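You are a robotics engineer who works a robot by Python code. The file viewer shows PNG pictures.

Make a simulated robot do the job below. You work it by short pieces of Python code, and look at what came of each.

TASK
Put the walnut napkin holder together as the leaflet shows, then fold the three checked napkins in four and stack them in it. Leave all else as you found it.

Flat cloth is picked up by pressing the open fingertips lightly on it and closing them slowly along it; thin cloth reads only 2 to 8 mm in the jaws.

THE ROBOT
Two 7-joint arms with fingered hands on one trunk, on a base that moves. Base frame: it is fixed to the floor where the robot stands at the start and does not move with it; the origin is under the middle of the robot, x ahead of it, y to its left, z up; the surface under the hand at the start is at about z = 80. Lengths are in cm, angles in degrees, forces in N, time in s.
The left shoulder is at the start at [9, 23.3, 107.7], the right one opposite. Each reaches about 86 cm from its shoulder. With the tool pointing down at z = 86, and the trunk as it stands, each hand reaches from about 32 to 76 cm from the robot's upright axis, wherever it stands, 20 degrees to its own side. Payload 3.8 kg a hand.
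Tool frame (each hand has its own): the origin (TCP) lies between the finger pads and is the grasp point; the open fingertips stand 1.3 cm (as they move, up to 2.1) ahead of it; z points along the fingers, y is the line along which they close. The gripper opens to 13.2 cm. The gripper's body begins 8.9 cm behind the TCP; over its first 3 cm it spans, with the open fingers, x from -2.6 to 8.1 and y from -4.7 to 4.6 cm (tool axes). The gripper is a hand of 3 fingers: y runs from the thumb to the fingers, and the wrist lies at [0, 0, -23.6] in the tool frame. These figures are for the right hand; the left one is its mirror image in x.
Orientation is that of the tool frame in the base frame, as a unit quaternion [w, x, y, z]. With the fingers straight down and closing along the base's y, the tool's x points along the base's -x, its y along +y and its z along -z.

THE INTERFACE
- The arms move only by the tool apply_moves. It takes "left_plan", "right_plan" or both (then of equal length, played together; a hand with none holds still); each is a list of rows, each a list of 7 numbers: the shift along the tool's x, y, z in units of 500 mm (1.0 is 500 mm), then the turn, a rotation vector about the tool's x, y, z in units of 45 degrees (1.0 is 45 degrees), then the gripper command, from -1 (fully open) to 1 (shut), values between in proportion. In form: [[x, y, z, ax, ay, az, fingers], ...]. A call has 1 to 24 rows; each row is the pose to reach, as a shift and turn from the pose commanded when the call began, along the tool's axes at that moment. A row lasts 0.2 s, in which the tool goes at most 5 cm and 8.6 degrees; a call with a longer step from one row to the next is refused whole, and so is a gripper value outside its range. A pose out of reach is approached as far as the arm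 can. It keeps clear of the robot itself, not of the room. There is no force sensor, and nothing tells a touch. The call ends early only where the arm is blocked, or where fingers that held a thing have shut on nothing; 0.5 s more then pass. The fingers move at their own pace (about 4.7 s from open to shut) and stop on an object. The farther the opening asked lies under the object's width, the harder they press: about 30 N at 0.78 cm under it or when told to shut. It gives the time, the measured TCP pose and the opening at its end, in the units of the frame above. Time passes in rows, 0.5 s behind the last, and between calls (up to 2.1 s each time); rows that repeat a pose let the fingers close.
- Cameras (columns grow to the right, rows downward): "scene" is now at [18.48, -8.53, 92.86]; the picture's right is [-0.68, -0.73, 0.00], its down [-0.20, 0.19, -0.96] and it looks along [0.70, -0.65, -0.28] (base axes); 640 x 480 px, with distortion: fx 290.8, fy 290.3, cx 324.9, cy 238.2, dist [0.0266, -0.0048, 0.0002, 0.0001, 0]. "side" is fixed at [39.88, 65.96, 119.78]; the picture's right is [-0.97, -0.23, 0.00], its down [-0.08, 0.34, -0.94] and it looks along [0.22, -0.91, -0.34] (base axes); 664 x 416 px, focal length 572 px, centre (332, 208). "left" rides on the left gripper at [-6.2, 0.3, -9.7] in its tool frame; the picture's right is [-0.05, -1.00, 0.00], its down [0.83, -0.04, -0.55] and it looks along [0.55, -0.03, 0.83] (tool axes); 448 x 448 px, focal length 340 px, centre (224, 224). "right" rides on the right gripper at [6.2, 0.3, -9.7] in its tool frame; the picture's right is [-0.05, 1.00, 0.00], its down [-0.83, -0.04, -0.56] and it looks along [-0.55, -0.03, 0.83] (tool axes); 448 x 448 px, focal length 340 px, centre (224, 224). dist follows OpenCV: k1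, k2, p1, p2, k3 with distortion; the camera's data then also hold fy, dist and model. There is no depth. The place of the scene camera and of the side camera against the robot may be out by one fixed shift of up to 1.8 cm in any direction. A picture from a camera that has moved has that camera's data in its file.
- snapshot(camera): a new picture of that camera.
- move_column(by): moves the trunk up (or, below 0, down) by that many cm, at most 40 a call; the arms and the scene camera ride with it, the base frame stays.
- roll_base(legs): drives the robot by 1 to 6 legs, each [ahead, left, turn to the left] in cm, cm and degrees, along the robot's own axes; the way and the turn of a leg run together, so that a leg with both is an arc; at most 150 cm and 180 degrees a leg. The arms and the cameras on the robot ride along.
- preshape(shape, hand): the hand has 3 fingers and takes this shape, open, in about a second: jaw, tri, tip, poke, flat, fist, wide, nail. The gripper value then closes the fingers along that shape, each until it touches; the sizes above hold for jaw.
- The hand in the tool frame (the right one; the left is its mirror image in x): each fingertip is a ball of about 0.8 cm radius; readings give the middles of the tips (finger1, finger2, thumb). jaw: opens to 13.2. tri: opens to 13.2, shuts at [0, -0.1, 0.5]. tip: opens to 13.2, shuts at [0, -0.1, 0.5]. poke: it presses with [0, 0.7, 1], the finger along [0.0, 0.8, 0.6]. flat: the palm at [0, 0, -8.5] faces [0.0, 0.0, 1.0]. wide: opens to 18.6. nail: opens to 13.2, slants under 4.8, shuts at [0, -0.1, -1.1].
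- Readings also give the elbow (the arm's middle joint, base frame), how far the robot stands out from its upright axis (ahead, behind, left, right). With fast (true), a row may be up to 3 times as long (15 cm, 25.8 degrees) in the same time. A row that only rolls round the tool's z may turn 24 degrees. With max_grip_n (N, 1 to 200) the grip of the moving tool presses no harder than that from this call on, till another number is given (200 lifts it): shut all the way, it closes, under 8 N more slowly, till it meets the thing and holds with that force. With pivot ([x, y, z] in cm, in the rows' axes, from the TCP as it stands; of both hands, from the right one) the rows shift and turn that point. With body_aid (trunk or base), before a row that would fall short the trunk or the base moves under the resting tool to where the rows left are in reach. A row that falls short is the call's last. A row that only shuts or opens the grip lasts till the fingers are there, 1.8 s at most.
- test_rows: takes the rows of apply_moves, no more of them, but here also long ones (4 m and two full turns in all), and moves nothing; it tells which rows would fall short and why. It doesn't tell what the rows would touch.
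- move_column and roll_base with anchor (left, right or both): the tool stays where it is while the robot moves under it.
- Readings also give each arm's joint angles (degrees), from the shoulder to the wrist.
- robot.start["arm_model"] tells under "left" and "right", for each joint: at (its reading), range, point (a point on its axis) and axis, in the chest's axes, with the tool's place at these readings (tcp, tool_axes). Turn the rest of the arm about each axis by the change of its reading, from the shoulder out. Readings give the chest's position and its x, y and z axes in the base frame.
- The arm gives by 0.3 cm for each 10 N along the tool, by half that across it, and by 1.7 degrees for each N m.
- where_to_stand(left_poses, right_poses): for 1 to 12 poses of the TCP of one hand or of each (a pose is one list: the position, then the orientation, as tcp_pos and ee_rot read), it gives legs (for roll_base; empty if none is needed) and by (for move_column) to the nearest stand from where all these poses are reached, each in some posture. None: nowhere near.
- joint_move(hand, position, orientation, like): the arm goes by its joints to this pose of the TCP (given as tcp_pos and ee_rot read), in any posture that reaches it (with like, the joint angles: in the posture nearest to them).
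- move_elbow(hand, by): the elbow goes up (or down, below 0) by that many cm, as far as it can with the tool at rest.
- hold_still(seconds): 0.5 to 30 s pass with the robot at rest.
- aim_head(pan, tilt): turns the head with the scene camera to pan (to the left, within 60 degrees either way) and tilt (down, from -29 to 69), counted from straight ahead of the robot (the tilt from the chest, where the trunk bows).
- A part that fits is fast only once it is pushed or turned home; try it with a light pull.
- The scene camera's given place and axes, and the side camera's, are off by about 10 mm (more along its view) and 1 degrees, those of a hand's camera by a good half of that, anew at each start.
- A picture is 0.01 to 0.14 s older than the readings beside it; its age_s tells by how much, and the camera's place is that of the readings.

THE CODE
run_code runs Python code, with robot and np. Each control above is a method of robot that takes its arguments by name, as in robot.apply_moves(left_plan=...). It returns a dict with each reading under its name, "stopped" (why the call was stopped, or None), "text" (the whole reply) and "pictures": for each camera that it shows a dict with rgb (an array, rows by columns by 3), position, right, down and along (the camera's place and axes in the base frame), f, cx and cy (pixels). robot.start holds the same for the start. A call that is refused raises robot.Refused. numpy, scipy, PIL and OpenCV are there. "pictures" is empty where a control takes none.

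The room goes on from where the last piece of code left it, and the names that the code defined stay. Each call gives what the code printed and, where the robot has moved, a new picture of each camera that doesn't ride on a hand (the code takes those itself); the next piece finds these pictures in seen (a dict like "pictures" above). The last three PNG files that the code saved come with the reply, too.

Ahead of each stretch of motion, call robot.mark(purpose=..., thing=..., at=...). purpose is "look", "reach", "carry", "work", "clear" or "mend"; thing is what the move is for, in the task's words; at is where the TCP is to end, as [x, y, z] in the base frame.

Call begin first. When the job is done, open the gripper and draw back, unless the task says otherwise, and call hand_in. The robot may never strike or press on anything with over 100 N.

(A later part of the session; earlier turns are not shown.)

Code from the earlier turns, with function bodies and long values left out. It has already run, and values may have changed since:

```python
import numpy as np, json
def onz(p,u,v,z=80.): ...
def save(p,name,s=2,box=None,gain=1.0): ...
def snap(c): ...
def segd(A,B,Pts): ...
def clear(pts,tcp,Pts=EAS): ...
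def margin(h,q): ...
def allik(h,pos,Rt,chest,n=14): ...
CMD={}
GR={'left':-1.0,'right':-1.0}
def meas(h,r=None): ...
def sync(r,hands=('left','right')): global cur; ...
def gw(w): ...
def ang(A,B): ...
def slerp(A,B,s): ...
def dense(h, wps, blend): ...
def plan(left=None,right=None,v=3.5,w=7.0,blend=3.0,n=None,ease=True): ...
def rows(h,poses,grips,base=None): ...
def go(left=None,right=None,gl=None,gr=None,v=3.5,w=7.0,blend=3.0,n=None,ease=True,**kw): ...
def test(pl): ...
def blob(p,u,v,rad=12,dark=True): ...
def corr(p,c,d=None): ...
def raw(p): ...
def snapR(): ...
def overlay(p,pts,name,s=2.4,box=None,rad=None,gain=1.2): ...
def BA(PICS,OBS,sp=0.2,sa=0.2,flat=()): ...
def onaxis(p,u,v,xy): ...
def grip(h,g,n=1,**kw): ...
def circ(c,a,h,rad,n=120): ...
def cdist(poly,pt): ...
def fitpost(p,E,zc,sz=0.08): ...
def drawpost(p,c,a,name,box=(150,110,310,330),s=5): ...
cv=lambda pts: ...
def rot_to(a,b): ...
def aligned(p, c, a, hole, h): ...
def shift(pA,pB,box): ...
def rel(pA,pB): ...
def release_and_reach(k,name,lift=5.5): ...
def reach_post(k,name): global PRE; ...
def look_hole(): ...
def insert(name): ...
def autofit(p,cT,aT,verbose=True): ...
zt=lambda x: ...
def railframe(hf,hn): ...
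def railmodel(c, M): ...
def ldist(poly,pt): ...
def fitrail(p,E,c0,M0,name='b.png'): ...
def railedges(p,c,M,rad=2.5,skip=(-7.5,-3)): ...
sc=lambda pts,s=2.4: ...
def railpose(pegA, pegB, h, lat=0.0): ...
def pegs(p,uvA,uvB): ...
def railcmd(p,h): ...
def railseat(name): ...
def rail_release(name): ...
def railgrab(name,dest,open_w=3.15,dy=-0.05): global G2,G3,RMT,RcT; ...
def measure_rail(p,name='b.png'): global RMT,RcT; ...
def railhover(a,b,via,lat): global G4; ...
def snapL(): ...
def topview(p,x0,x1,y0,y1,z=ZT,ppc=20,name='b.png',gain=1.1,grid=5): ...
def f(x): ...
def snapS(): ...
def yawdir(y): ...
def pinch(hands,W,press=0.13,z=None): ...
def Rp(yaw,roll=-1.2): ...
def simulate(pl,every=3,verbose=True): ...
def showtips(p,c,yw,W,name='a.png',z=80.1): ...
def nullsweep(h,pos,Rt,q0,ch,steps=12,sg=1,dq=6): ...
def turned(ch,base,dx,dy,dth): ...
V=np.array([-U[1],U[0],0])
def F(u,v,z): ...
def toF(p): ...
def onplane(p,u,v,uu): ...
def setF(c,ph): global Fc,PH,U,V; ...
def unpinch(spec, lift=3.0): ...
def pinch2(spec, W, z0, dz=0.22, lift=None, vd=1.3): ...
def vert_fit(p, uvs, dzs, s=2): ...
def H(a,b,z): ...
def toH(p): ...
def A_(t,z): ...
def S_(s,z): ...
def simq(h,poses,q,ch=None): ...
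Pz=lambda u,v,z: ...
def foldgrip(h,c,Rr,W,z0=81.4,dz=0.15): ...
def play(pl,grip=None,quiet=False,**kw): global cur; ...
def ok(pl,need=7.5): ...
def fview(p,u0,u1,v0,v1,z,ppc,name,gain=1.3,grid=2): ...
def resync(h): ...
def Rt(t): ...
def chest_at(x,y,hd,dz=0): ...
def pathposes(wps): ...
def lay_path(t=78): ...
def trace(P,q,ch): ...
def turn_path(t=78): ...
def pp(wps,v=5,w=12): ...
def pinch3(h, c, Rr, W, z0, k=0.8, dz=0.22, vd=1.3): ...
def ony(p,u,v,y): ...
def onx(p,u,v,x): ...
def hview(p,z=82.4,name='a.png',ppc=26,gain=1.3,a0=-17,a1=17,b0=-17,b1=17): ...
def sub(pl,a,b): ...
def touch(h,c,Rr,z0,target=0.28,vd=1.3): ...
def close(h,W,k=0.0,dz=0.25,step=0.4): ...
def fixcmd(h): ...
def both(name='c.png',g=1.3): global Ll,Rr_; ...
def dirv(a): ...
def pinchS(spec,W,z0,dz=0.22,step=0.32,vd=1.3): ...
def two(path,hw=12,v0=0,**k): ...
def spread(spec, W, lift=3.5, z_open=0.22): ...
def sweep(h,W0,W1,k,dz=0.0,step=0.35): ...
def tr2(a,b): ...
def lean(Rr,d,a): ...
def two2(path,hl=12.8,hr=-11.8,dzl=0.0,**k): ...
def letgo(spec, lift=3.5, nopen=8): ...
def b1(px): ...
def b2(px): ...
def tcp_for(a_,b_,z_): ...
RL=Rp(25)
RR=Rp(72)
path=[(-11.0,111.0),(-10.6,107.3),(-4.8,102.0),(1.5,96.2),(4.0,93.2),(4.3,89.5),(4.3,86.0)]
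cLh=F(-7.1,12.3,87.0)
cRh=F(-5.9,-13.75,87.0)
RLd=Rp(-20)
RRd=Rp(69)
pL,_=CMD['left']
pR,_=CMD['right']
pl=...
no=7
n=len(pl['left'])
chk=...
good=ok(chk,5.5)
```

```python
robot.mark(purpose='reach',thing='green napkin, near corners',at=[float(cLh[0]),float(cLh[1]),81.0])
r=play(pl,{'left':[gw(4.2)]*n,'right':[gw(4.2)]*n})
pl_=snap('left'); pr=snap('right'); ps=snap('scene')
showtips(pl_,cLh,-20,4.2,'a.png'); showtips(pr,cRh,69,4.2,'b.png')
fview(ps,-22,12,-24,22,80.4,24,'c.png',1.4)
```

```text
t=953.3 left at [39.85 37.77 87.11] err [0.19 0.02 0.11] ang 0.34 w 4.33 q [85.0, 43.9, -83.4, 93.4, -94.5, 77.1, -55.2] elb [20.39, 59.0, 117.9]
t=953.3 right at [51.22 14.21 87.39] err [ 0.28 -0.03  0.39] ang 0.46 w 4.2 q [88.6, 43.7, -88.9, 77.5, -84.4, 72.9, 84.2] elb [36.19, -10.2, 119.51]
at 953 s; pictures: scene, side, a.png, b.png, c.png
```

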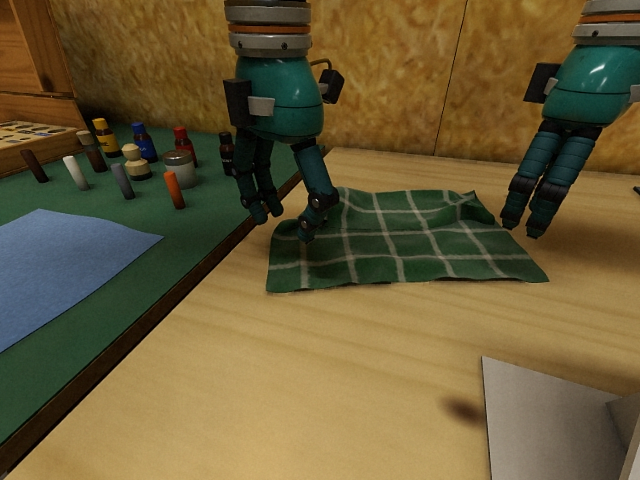

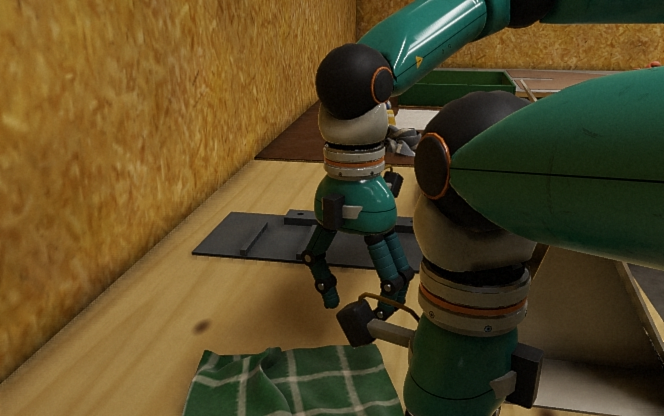

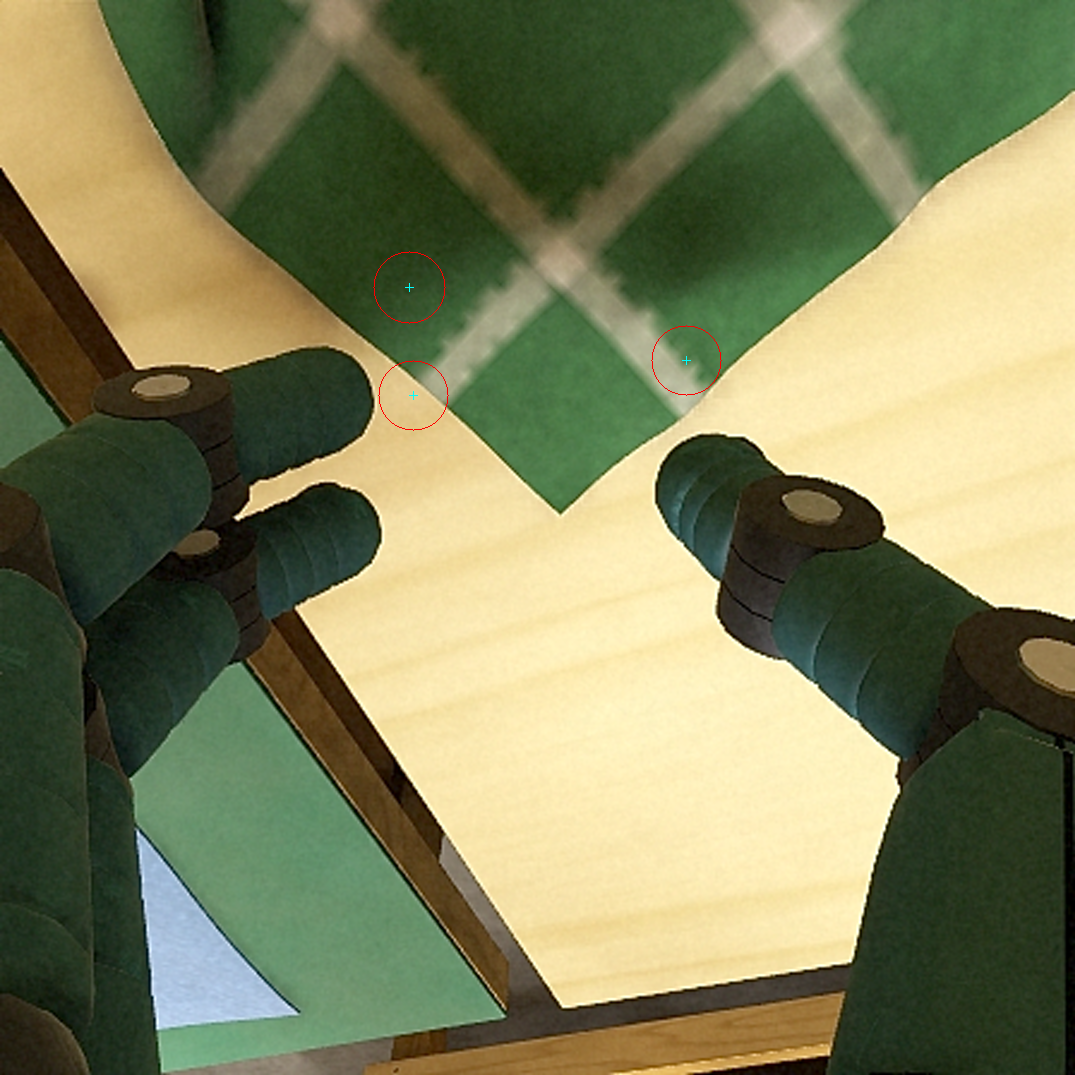

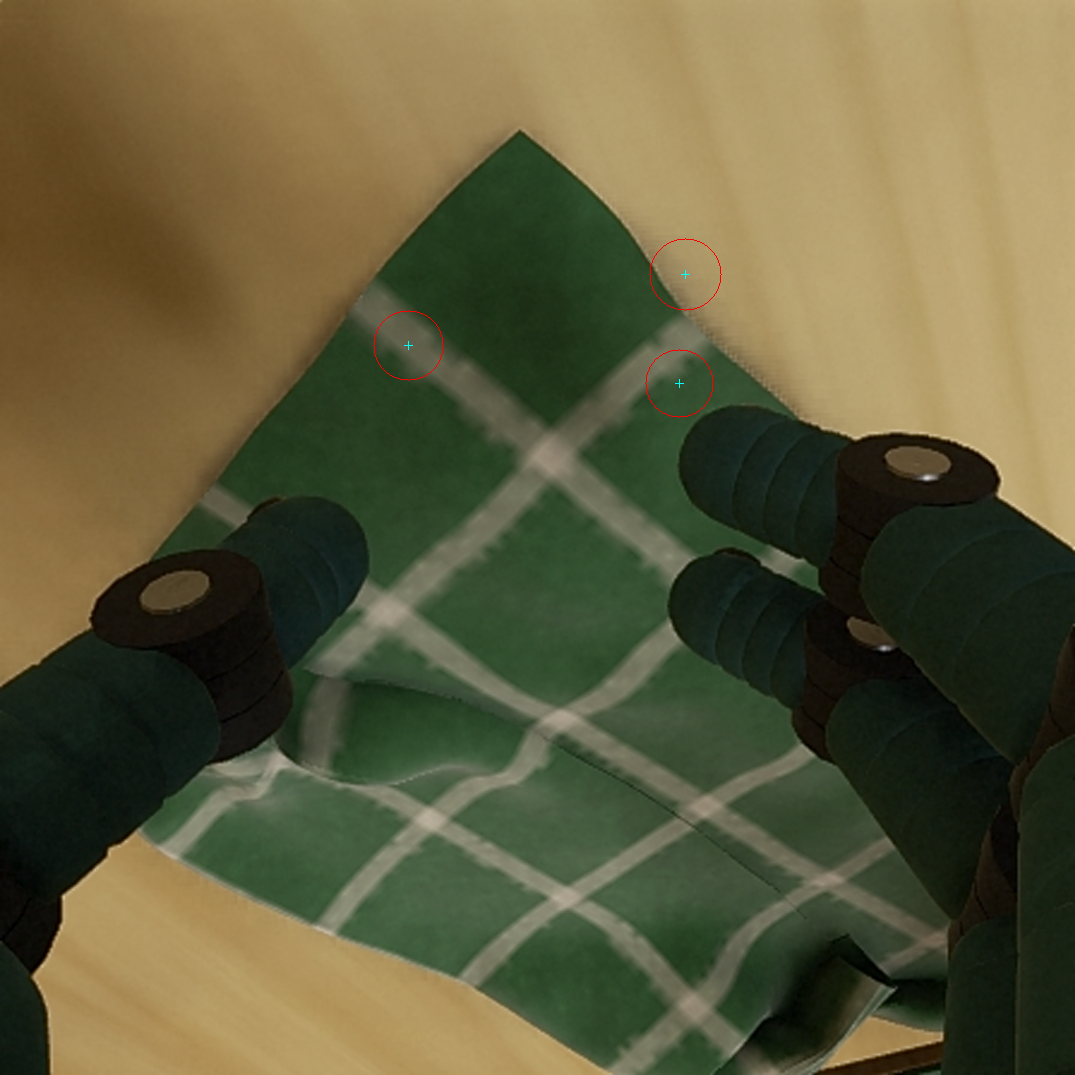

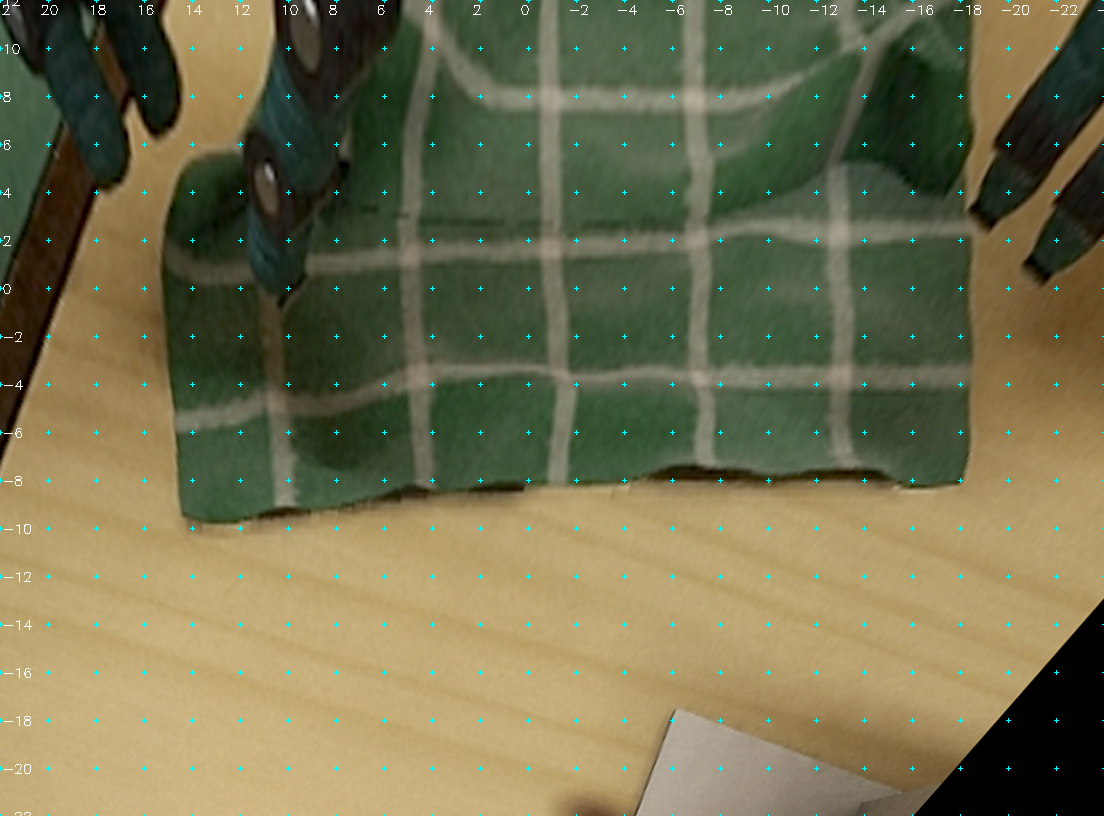

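```python
def cornerfrom(p,tip,e1,e2,s=2.4,z=80.3,dist=4.5):
    Tt=onz(p,tip[0]/s,tip[1]/s,z); a=onz(p,e1[0]/s,e1[1]/s,z)-Tt; b=onz(p,e2[0]/s,e2[1]/s,z)-Tt
    a/=np.linalg.norm(a); b/=np.linalg.norm(b); m=(a+b)/np.linalg.norm(a+b)
    return Tt,Tt+dist*m,np.degrees(np.arctan2(m[1],m[0]))
TL,cL,yL=cornerfrom(pl_,(561,514),(300,288),(800,312)); TR,cR,yR=cornerfrom(pr,(520,130),(300,378),(760,385))
print(toF(TL),toF(cL),yL,toF(TR),toF(cR),yR,np.linalg.norm(TL-TR))
cL=cL-[0.2,0.05,0]; cR=cR-[0.25,0,0]
RLd=Rp(yL); RRd=Rp(yR)
robot.mark(purpose='reach',thing='green napkin, near corners',at=[float(cL[0]),float(cL[1]),81.0])
r=pinchS({'left':(cL,RLd),'right':(cR,RRd)},4.2,{'left':81.05,'right':81.05})
pl_=snap('left'); pr=snap('right'); ps=snap('scene')
save(pl_,'a.png',2,None,1.3); save(pr,'b.png',2,None,1.3); save(ps,'c.png',3,(230,150,600,330),1.5)
```

```text
[-10.3  14.6  80.3] [-6.9 11.7 80.3] -16.303569106787815 [ -8.5 -16.9  80.3] [ -5.3 -13.8  80.3] 66.66387114077483 31.5458092743912
t=961.2 left at [40.1  37.36 81.15] err [0.21 0.08 0.32] ang 0.5 w 0.88 q [80.2, 39.4, -85.8, 87.7, -98.8, 72.9, -53.0] elb [20.8, 57.59, 114.42]
t=961.2 right at [51.59 14.37 81.52] err [ 0.31 -0.07  0.69] ang 0.23 w 0.0 q [83.6, 39.1, -90.4, 71.0, -86.9, 68.5, 84.3] elb [36.09, -8.69, 115.89]
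left [[-1.21, 0.92, 0.42], [1.25, 0.89, 0.26], [0.02, -0.73, 0.13]]
right [[1.11, 0.33, 0.49], [-1.19, 0.27, 0.57], [-0.02, -0.37, 0.4]]
at 962 s; pictures: scene, side, a.png, b.png, c.png
```

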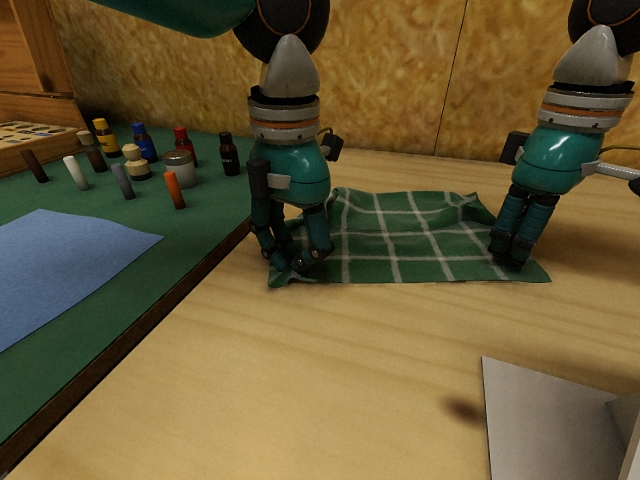

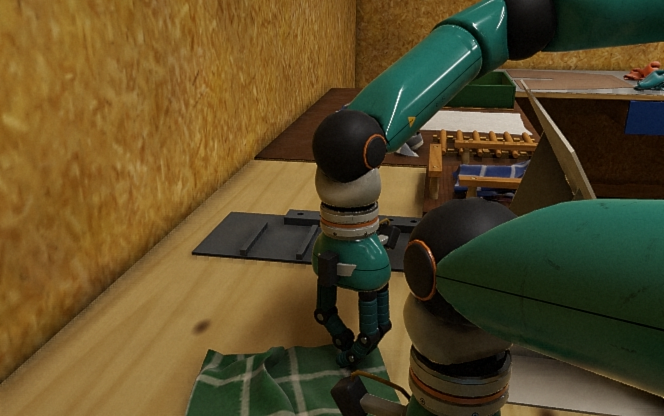

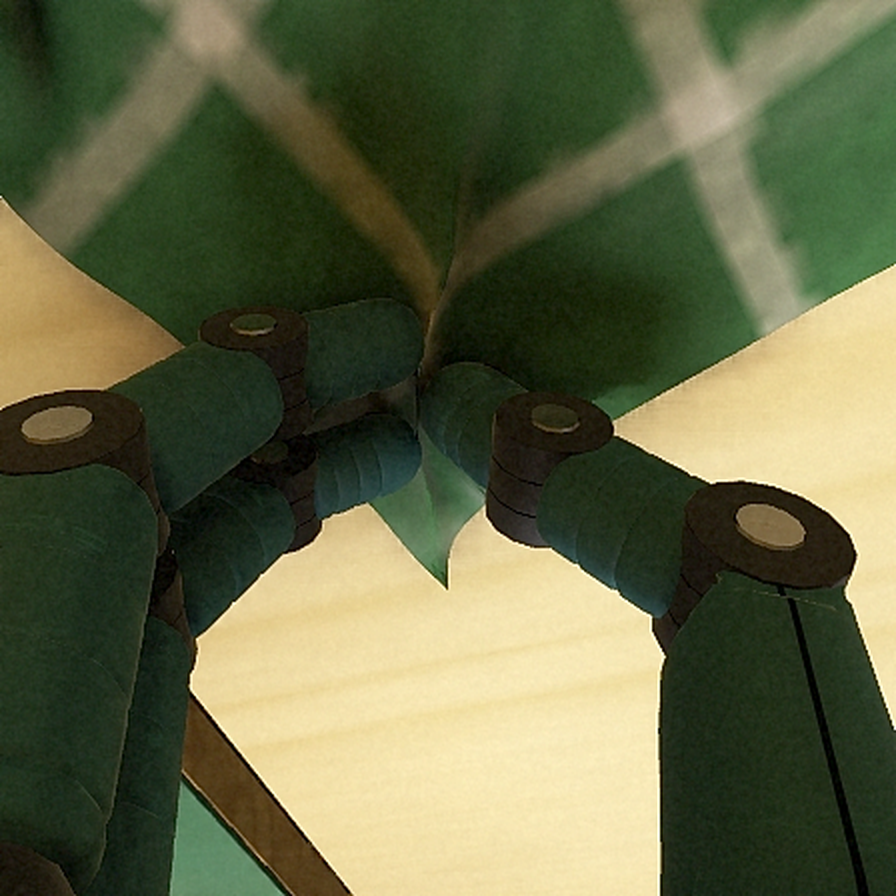

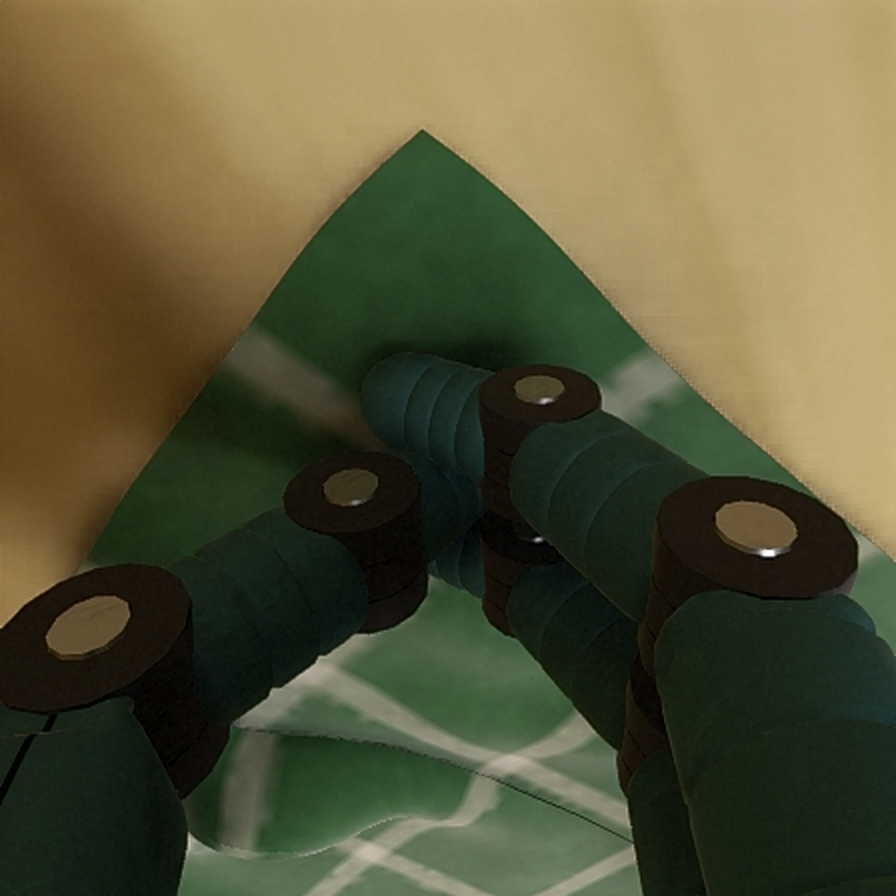

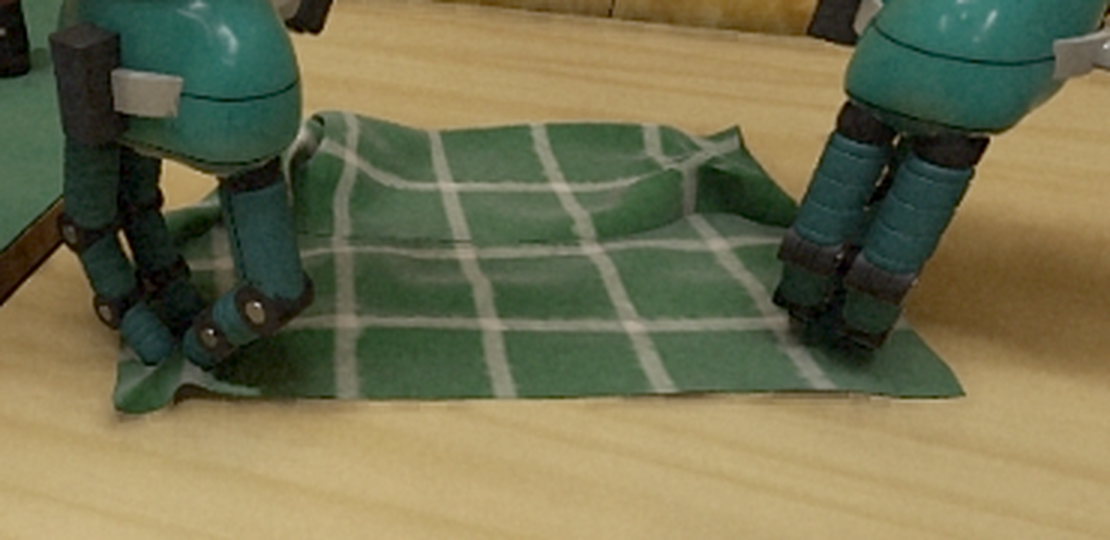

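```python
p,Rr=CMD['right']
q=p+1.9*V
P=[(p+V*1.9*s+[0,0,0.08],Rr) for s in (0.3,0.65,0.9,1.0)]+[(q+[0,0,z],Rr) for z in (0.8,1.8,2.6,3.2,3.6,3.9,4.1,4.2,4.2)]
G_=[GR['right']]*5+[gw(4.2)]*8
robot.mark(purpose='mend',thing='green napkin, near right corner',at=[float(x) for x in q])
r=play({'right':P},{'right':G_})
pr=snap('right'); ps=snap('scene')
showtips(pr,q,yR,4.2,'b.png'); save(ps,'c.png',3,(230,150,600,330),1.5)
print(r['left_gripper_width'])
```

```text
STOPPED/SHORT: stopped in row 2 (right hand): the held thing left the tool; the commanded pose is now the measured one ['right']
t: 963.2
left_tcp_pos: [40.11, 37.37, 81.18]
left_ee_rot: [0.001, 0.144, 0.989, 0.013]
left_gripper_width: 0.88
left_shape: tip
left_fingertips: [[-1.21, 0.92, 0.42], [1.25, 0.89, 0.26], [0.02, -0.73, 0.13]]
left_joint angles: [80.3, 39.6, -85.8, 87.9, -98.7, 73.0, -53.0]
left_elbow: [20.8, 57.59, 114.42]
right_tcp_pos: [51.31, 14.92, 81.31]
right_ee_rot: [-0.005, -0.55, 0.835, 0.007]
right_gripper_width: 0.0
right_shape: jaw
right_fingertips: [[1.24, -0.27, 0.3], [-1.22, -0.28, 0.3], [-0.02, 0.26, 0.09]]
right_joint angles: [83.7, 38.5, -90.5, 71.2, -87.1, 68.5, 85.1]
right_elbow: [36.12, -8.29, 115.79]
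right joints allow a turn about the tool's z of: [90.0, -250.0]
trunk travel left (down, up): [-48.4, -0.2]
robot x, y, heading: [-2.89, 17.11, 12.4]
stands out: [58.0, 28.0, 42.0, 41.0]
chest position: [-5.17, 16.6, 118.5]
chest axes: [[0.9701, 0.217, -0.1089], [-0.2183, 0.9759, 0.0], [0.1063, 0.0238, 0.9941]]
head pan, tilt: [10.0, 35.9]
stopped in row 2 (right hand): the held thing left the tool; the commanded pose is now the measured one
Traceback (most recent call last):
  File "code321", line 6, in <module>
    r=play({'right':P},{'right':G_})
  File "code131", line 14, in play
    print('STOPPED/SHORT:',r['stopped'],bad); print(r['text']); sync(r,tuple(pl)); raise RuntimeError('move ended short')
                                                                                   ^^^^^^^^^^^^^^^^^^^^^^^^^^^^^^^^^^^^^^
RuntimeError: move ended short
at 963 s; pictures: scene, side
```

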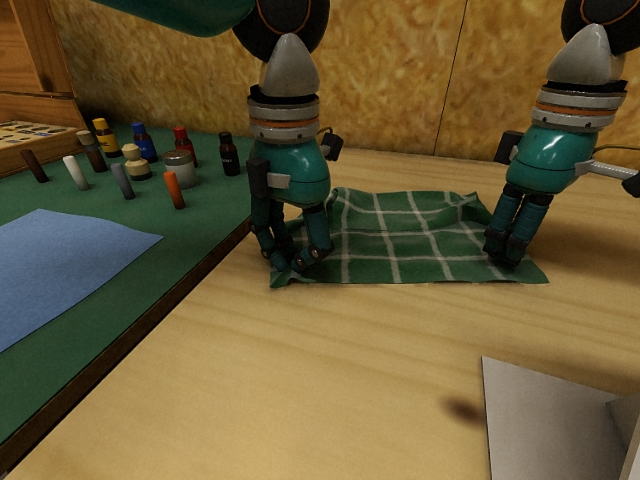

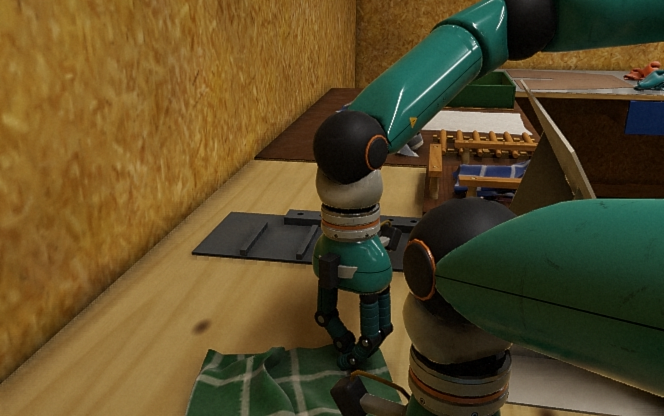

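```python
fixcmd('right')
p,Rr=CMD['right']; print(p,meas('right')[0],GR)
Rr=RRd; p=np.r_[p[:2],80.75]; q=p+1.6*V
P=[(p+V*1.6*s,Rr) for s in (0.0,0.3,0.65,0.9,1.0)]+[(q+[0,0,z],Rr) for z in (0.9,1.9,2.7,3.3,3.7,4.0,4.2,4.3,4.3)]
G_=[1.0]*6+[gw(4.2)]*8
robot.mark(purpose='mend',thing='green napkin, near right corner',at=[float(x) for x in q])
r=play({'right':P},{'right':G_})
pr=snap('right'); ps=snap('scene')
showtips(pr,q,yR,4.2,'b.png'); save(ps,'c.png',3,(230,150,600,330),1.5)
print(r['left_gripper_width'])
```

```text
cmd right [51.18 14.9  81.8 ]
[51.18 14.9  81.8 ] [51.31 14.92 81.31] {'left': 1.0, 'right': 0.36363636363636354}
t=968.4 right at [50.83 16.46 85.37] err [0.27 0.08 0.32] ang 0.69 w 4.08 q [87.4, 39.6, -89.1, 74.7, -85.9, 71.6, 88.1] elb [36.3, -8.21, 118.1]
0.88
at 968 s; pictures: scene, side, b.png, c.png
```

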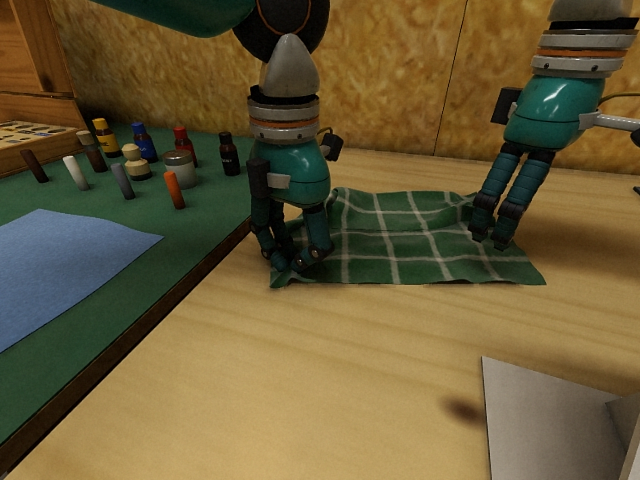

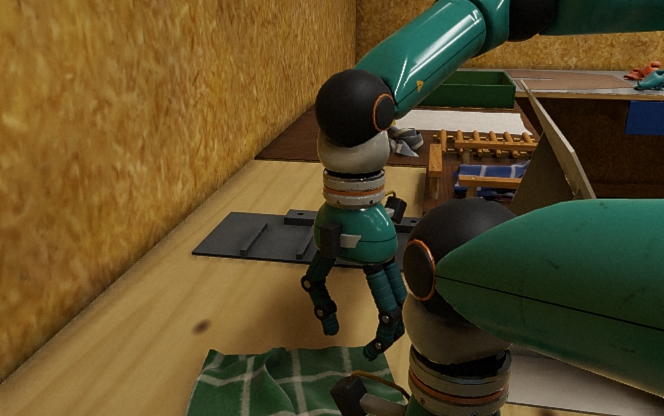

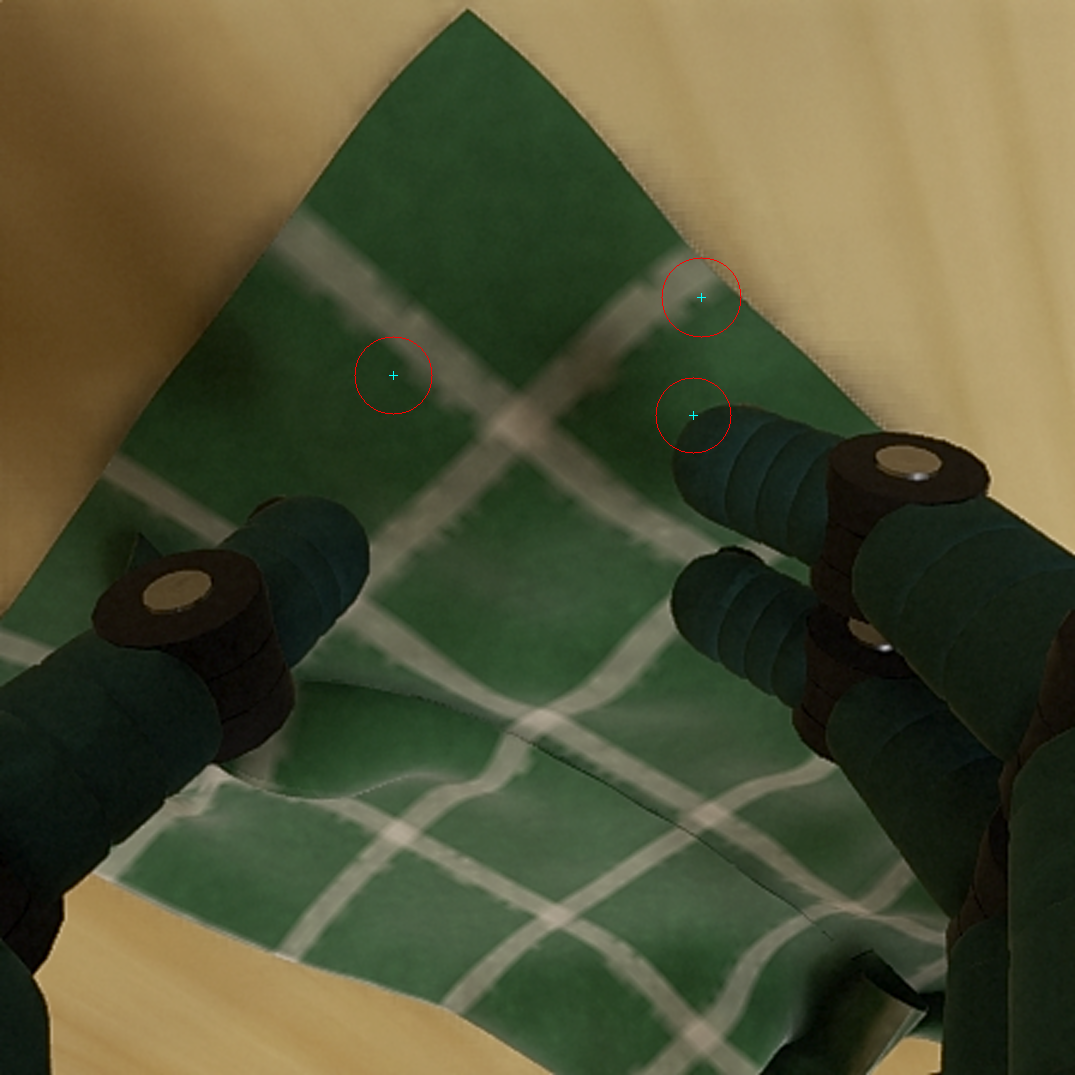

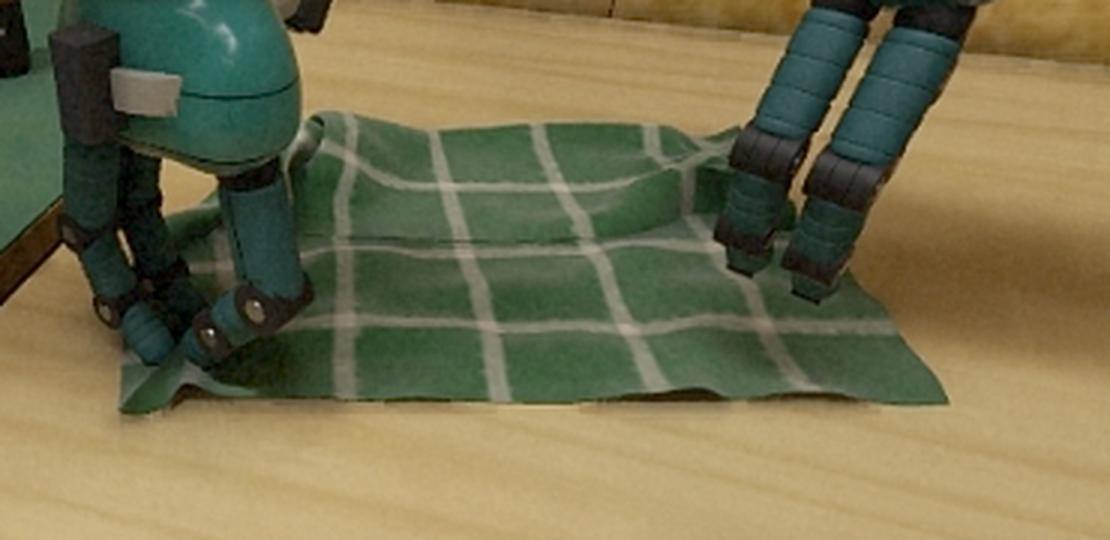

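```python
TR,cR,yR=cornerfrom(pr,(468,10),(200,335),(790,335),dist=4.4); print(toF(TR),toF(cR),yR)
cR=cR-[0.25,0.05,0]; RRd=Rp(yR); z0=80.9
pl=plan(right=[(np.r_[cR[:2],z0],RRd)],v=1.3); n=len(pl['right'])
ws=list(np.arange(4.2-0.3,0.3,-0.3))+[0,0,0]; p=pl['right'][-1][0]
pl['right']+=[(p-[0,0,0.22*min(1,(i+1)/(0.7*(len(ws)-3)))],RRd) for i in range(len(ws))]
N=len(pl['right']); pL,RLc=CMD['left']
pl['left']=[(pL+min(1,(i+1)/(n+3))*(-2.4*V+np.array([0,0,1.0])),RLc) for i in range(N)]
robot.mark(purpose='reach',thing='green napkin, near right corner',at=[float(cR[0]),float(cR[1]),81.0])
r=play(pl,{'right':[GR['right']]*n+[gw(w) for w in ws]})
print(r['right_fingertips'])
pr=snap('right'); ps=snap('scene')
save(pr,'b.png',2,None,1.3); save(ps,'c.png',3,(230,150,600,330),1.5)
```

```text
[ -9.  -16.3  80.3] [ -5.8 -13.4  80.3] 65.0846072761728
STOPPED/SHORT: None ['left']
t: 974.6
left_tcp_pos: [41.22, 35.2, 82.96]
left_ee_rot: [0.007, 0.144, 0.989, 0.017]
left_gripper_width: 0.88
left_shape: tip
left_fingertips: [[-1.21, 0.92, 0.42], [1.25, 0.89, 0.26], [0.02, -0.73, 0.13]]
left_joint angles: [82.5, 36.7, -84.9, 86.3, -98.0, 74.8, -51.6]
left_elbow: [21.89, 56.0, 115.1]
right_tcp_pos: [50.98, 14.63, 81.19]
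right_ee_rot: [-0.001, -0.537, 0.844, 0.007]
right_gripper_width: 0.0
right_shape: jaw
right_fingertips: [[1.24, 0.14, 0.17], [-1.29, -0.03, 0.19], [0.05, 0.07, 0.01]]
right_joint angles: [83.3, 39.5, -90.4, 73.0, -88.1, 67.9, 87.9]
right_elbow: [36.12, -8.89, 115.79]
left joints allow a turn about the tool's z of: [120.0, -250.0]
right joints allow a turn about the tool's z of: [80.0, -260.0]
trunk travel left (down, up): [-48.4, -0.2]
robot x, y, heading: [-2.89, 17.11, 12.4]
stands out: [58.0, 28.0, 40.0, 42.0]
chest position: [-5.21, 16.59, 118.5]
chest axes: [[0.9702, 0.217, -0.108], [-0.2183, 0.9759, 0.0], [0.1054, 0.0236, 0.9941]]
head pan, tilt: [10.0, 35.9]
Traceback (most recent call last):
  File "code323", line 9, in <module>
    r=play(pl,{'right':[GR['right']]*n+[gw(w) for w in ws]})
  File "code131", line 14, in play
    print('STOPPED/SHORT:',r['stopped'],bad); print(r['text']); sync(r,tuple(pl)); raise RuntimeError('move ended short')
                                                                                   ^^^^^^^^^^^^^^^^^^^^^^^^^^^^^^^^^^^^^^
RuntimeError: move ended short
at 975 s; pictures: scene, side
```

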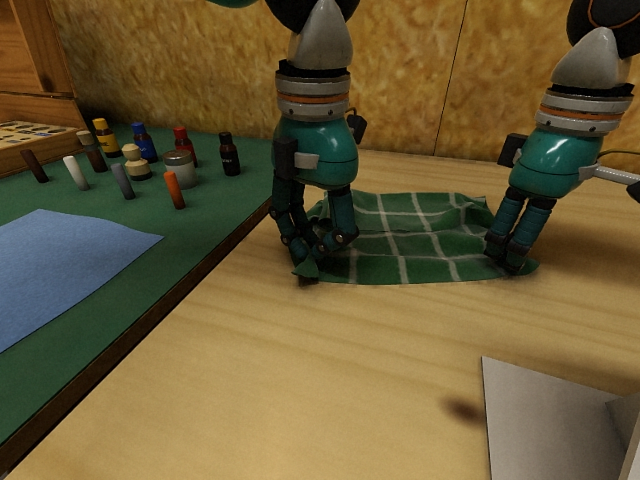

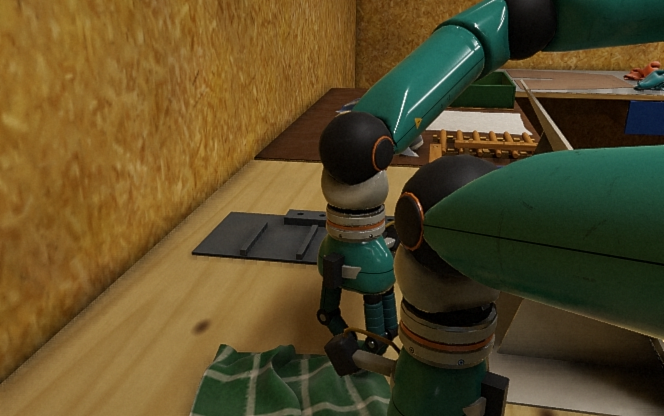

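```python
fixcmd('left'); fixcmd('right'); print(GR)
pr=snap('right'); ps=snap('scene')
save(pr,'b.png',2,None,1.5); save(ps,'c.png',6,(420,200,580,300),1.6)
```

```text
cmd left [41.01 35.17 82.86]
cmd right [50.66 14.61 80.69]
{'left': 1.0, 'right': 1.0}
at 975 s; pictures: scene, side, b.png, c.png
```

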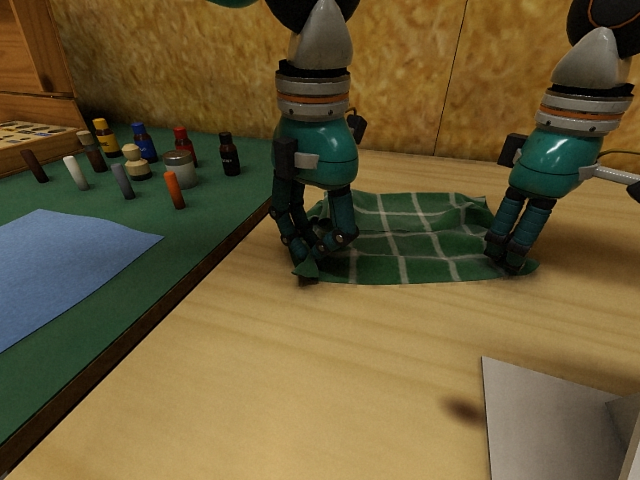

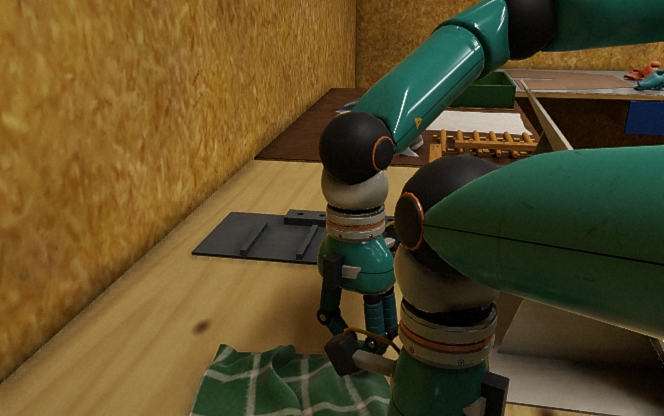

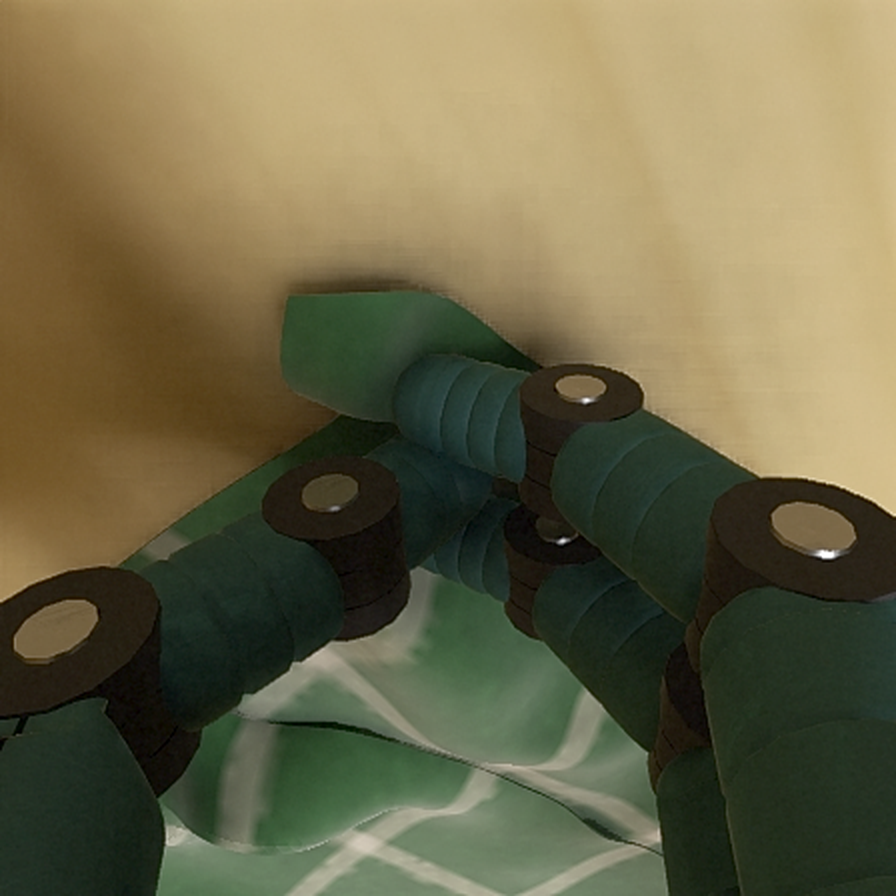

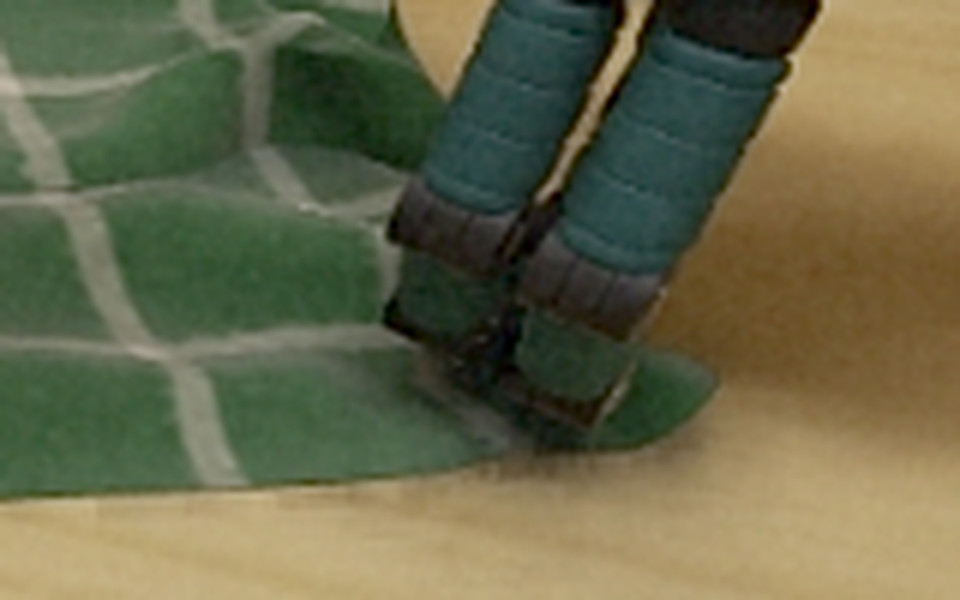

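```python
q,_=CMD['right']; Rr=RRd
P=[(q+[0,0,z],Rr) for z in (0.6,1.6,2.6,3.4,4.0,4.4,4.6,4.7,4.7,4.7)]
G_=[1.0]*2+[gw(4.2)]*8
robot.mark(purpose='mend',thing='green napkin, near right corner',at=[float(x) for x in q])
r=play({'right':P},{'right':G_})
pr=snap('right'); ps=snap('scene')
showtips(pr,q,yR,4.2,'a.png'); save(ps,'c.png',6,(420,200,580,300),1.6); fview(pr,-14,4,-22,-4,80.6,50,'b.png',1.5)
print(r['left_gripper_width'])
```

```text
t=976.7 right at [51.03 14.64 85.75] err [0.37 0.03 0.36] ang 0.27 w 4.08 q [87.0, 42.1, -88.7, 76.1, -85.6, 72.3, 88.5] elb [36.2, -9.61, 118.41]
0.88
at 977 s; pictures: scene, side, a.png, c.png, b.png
```

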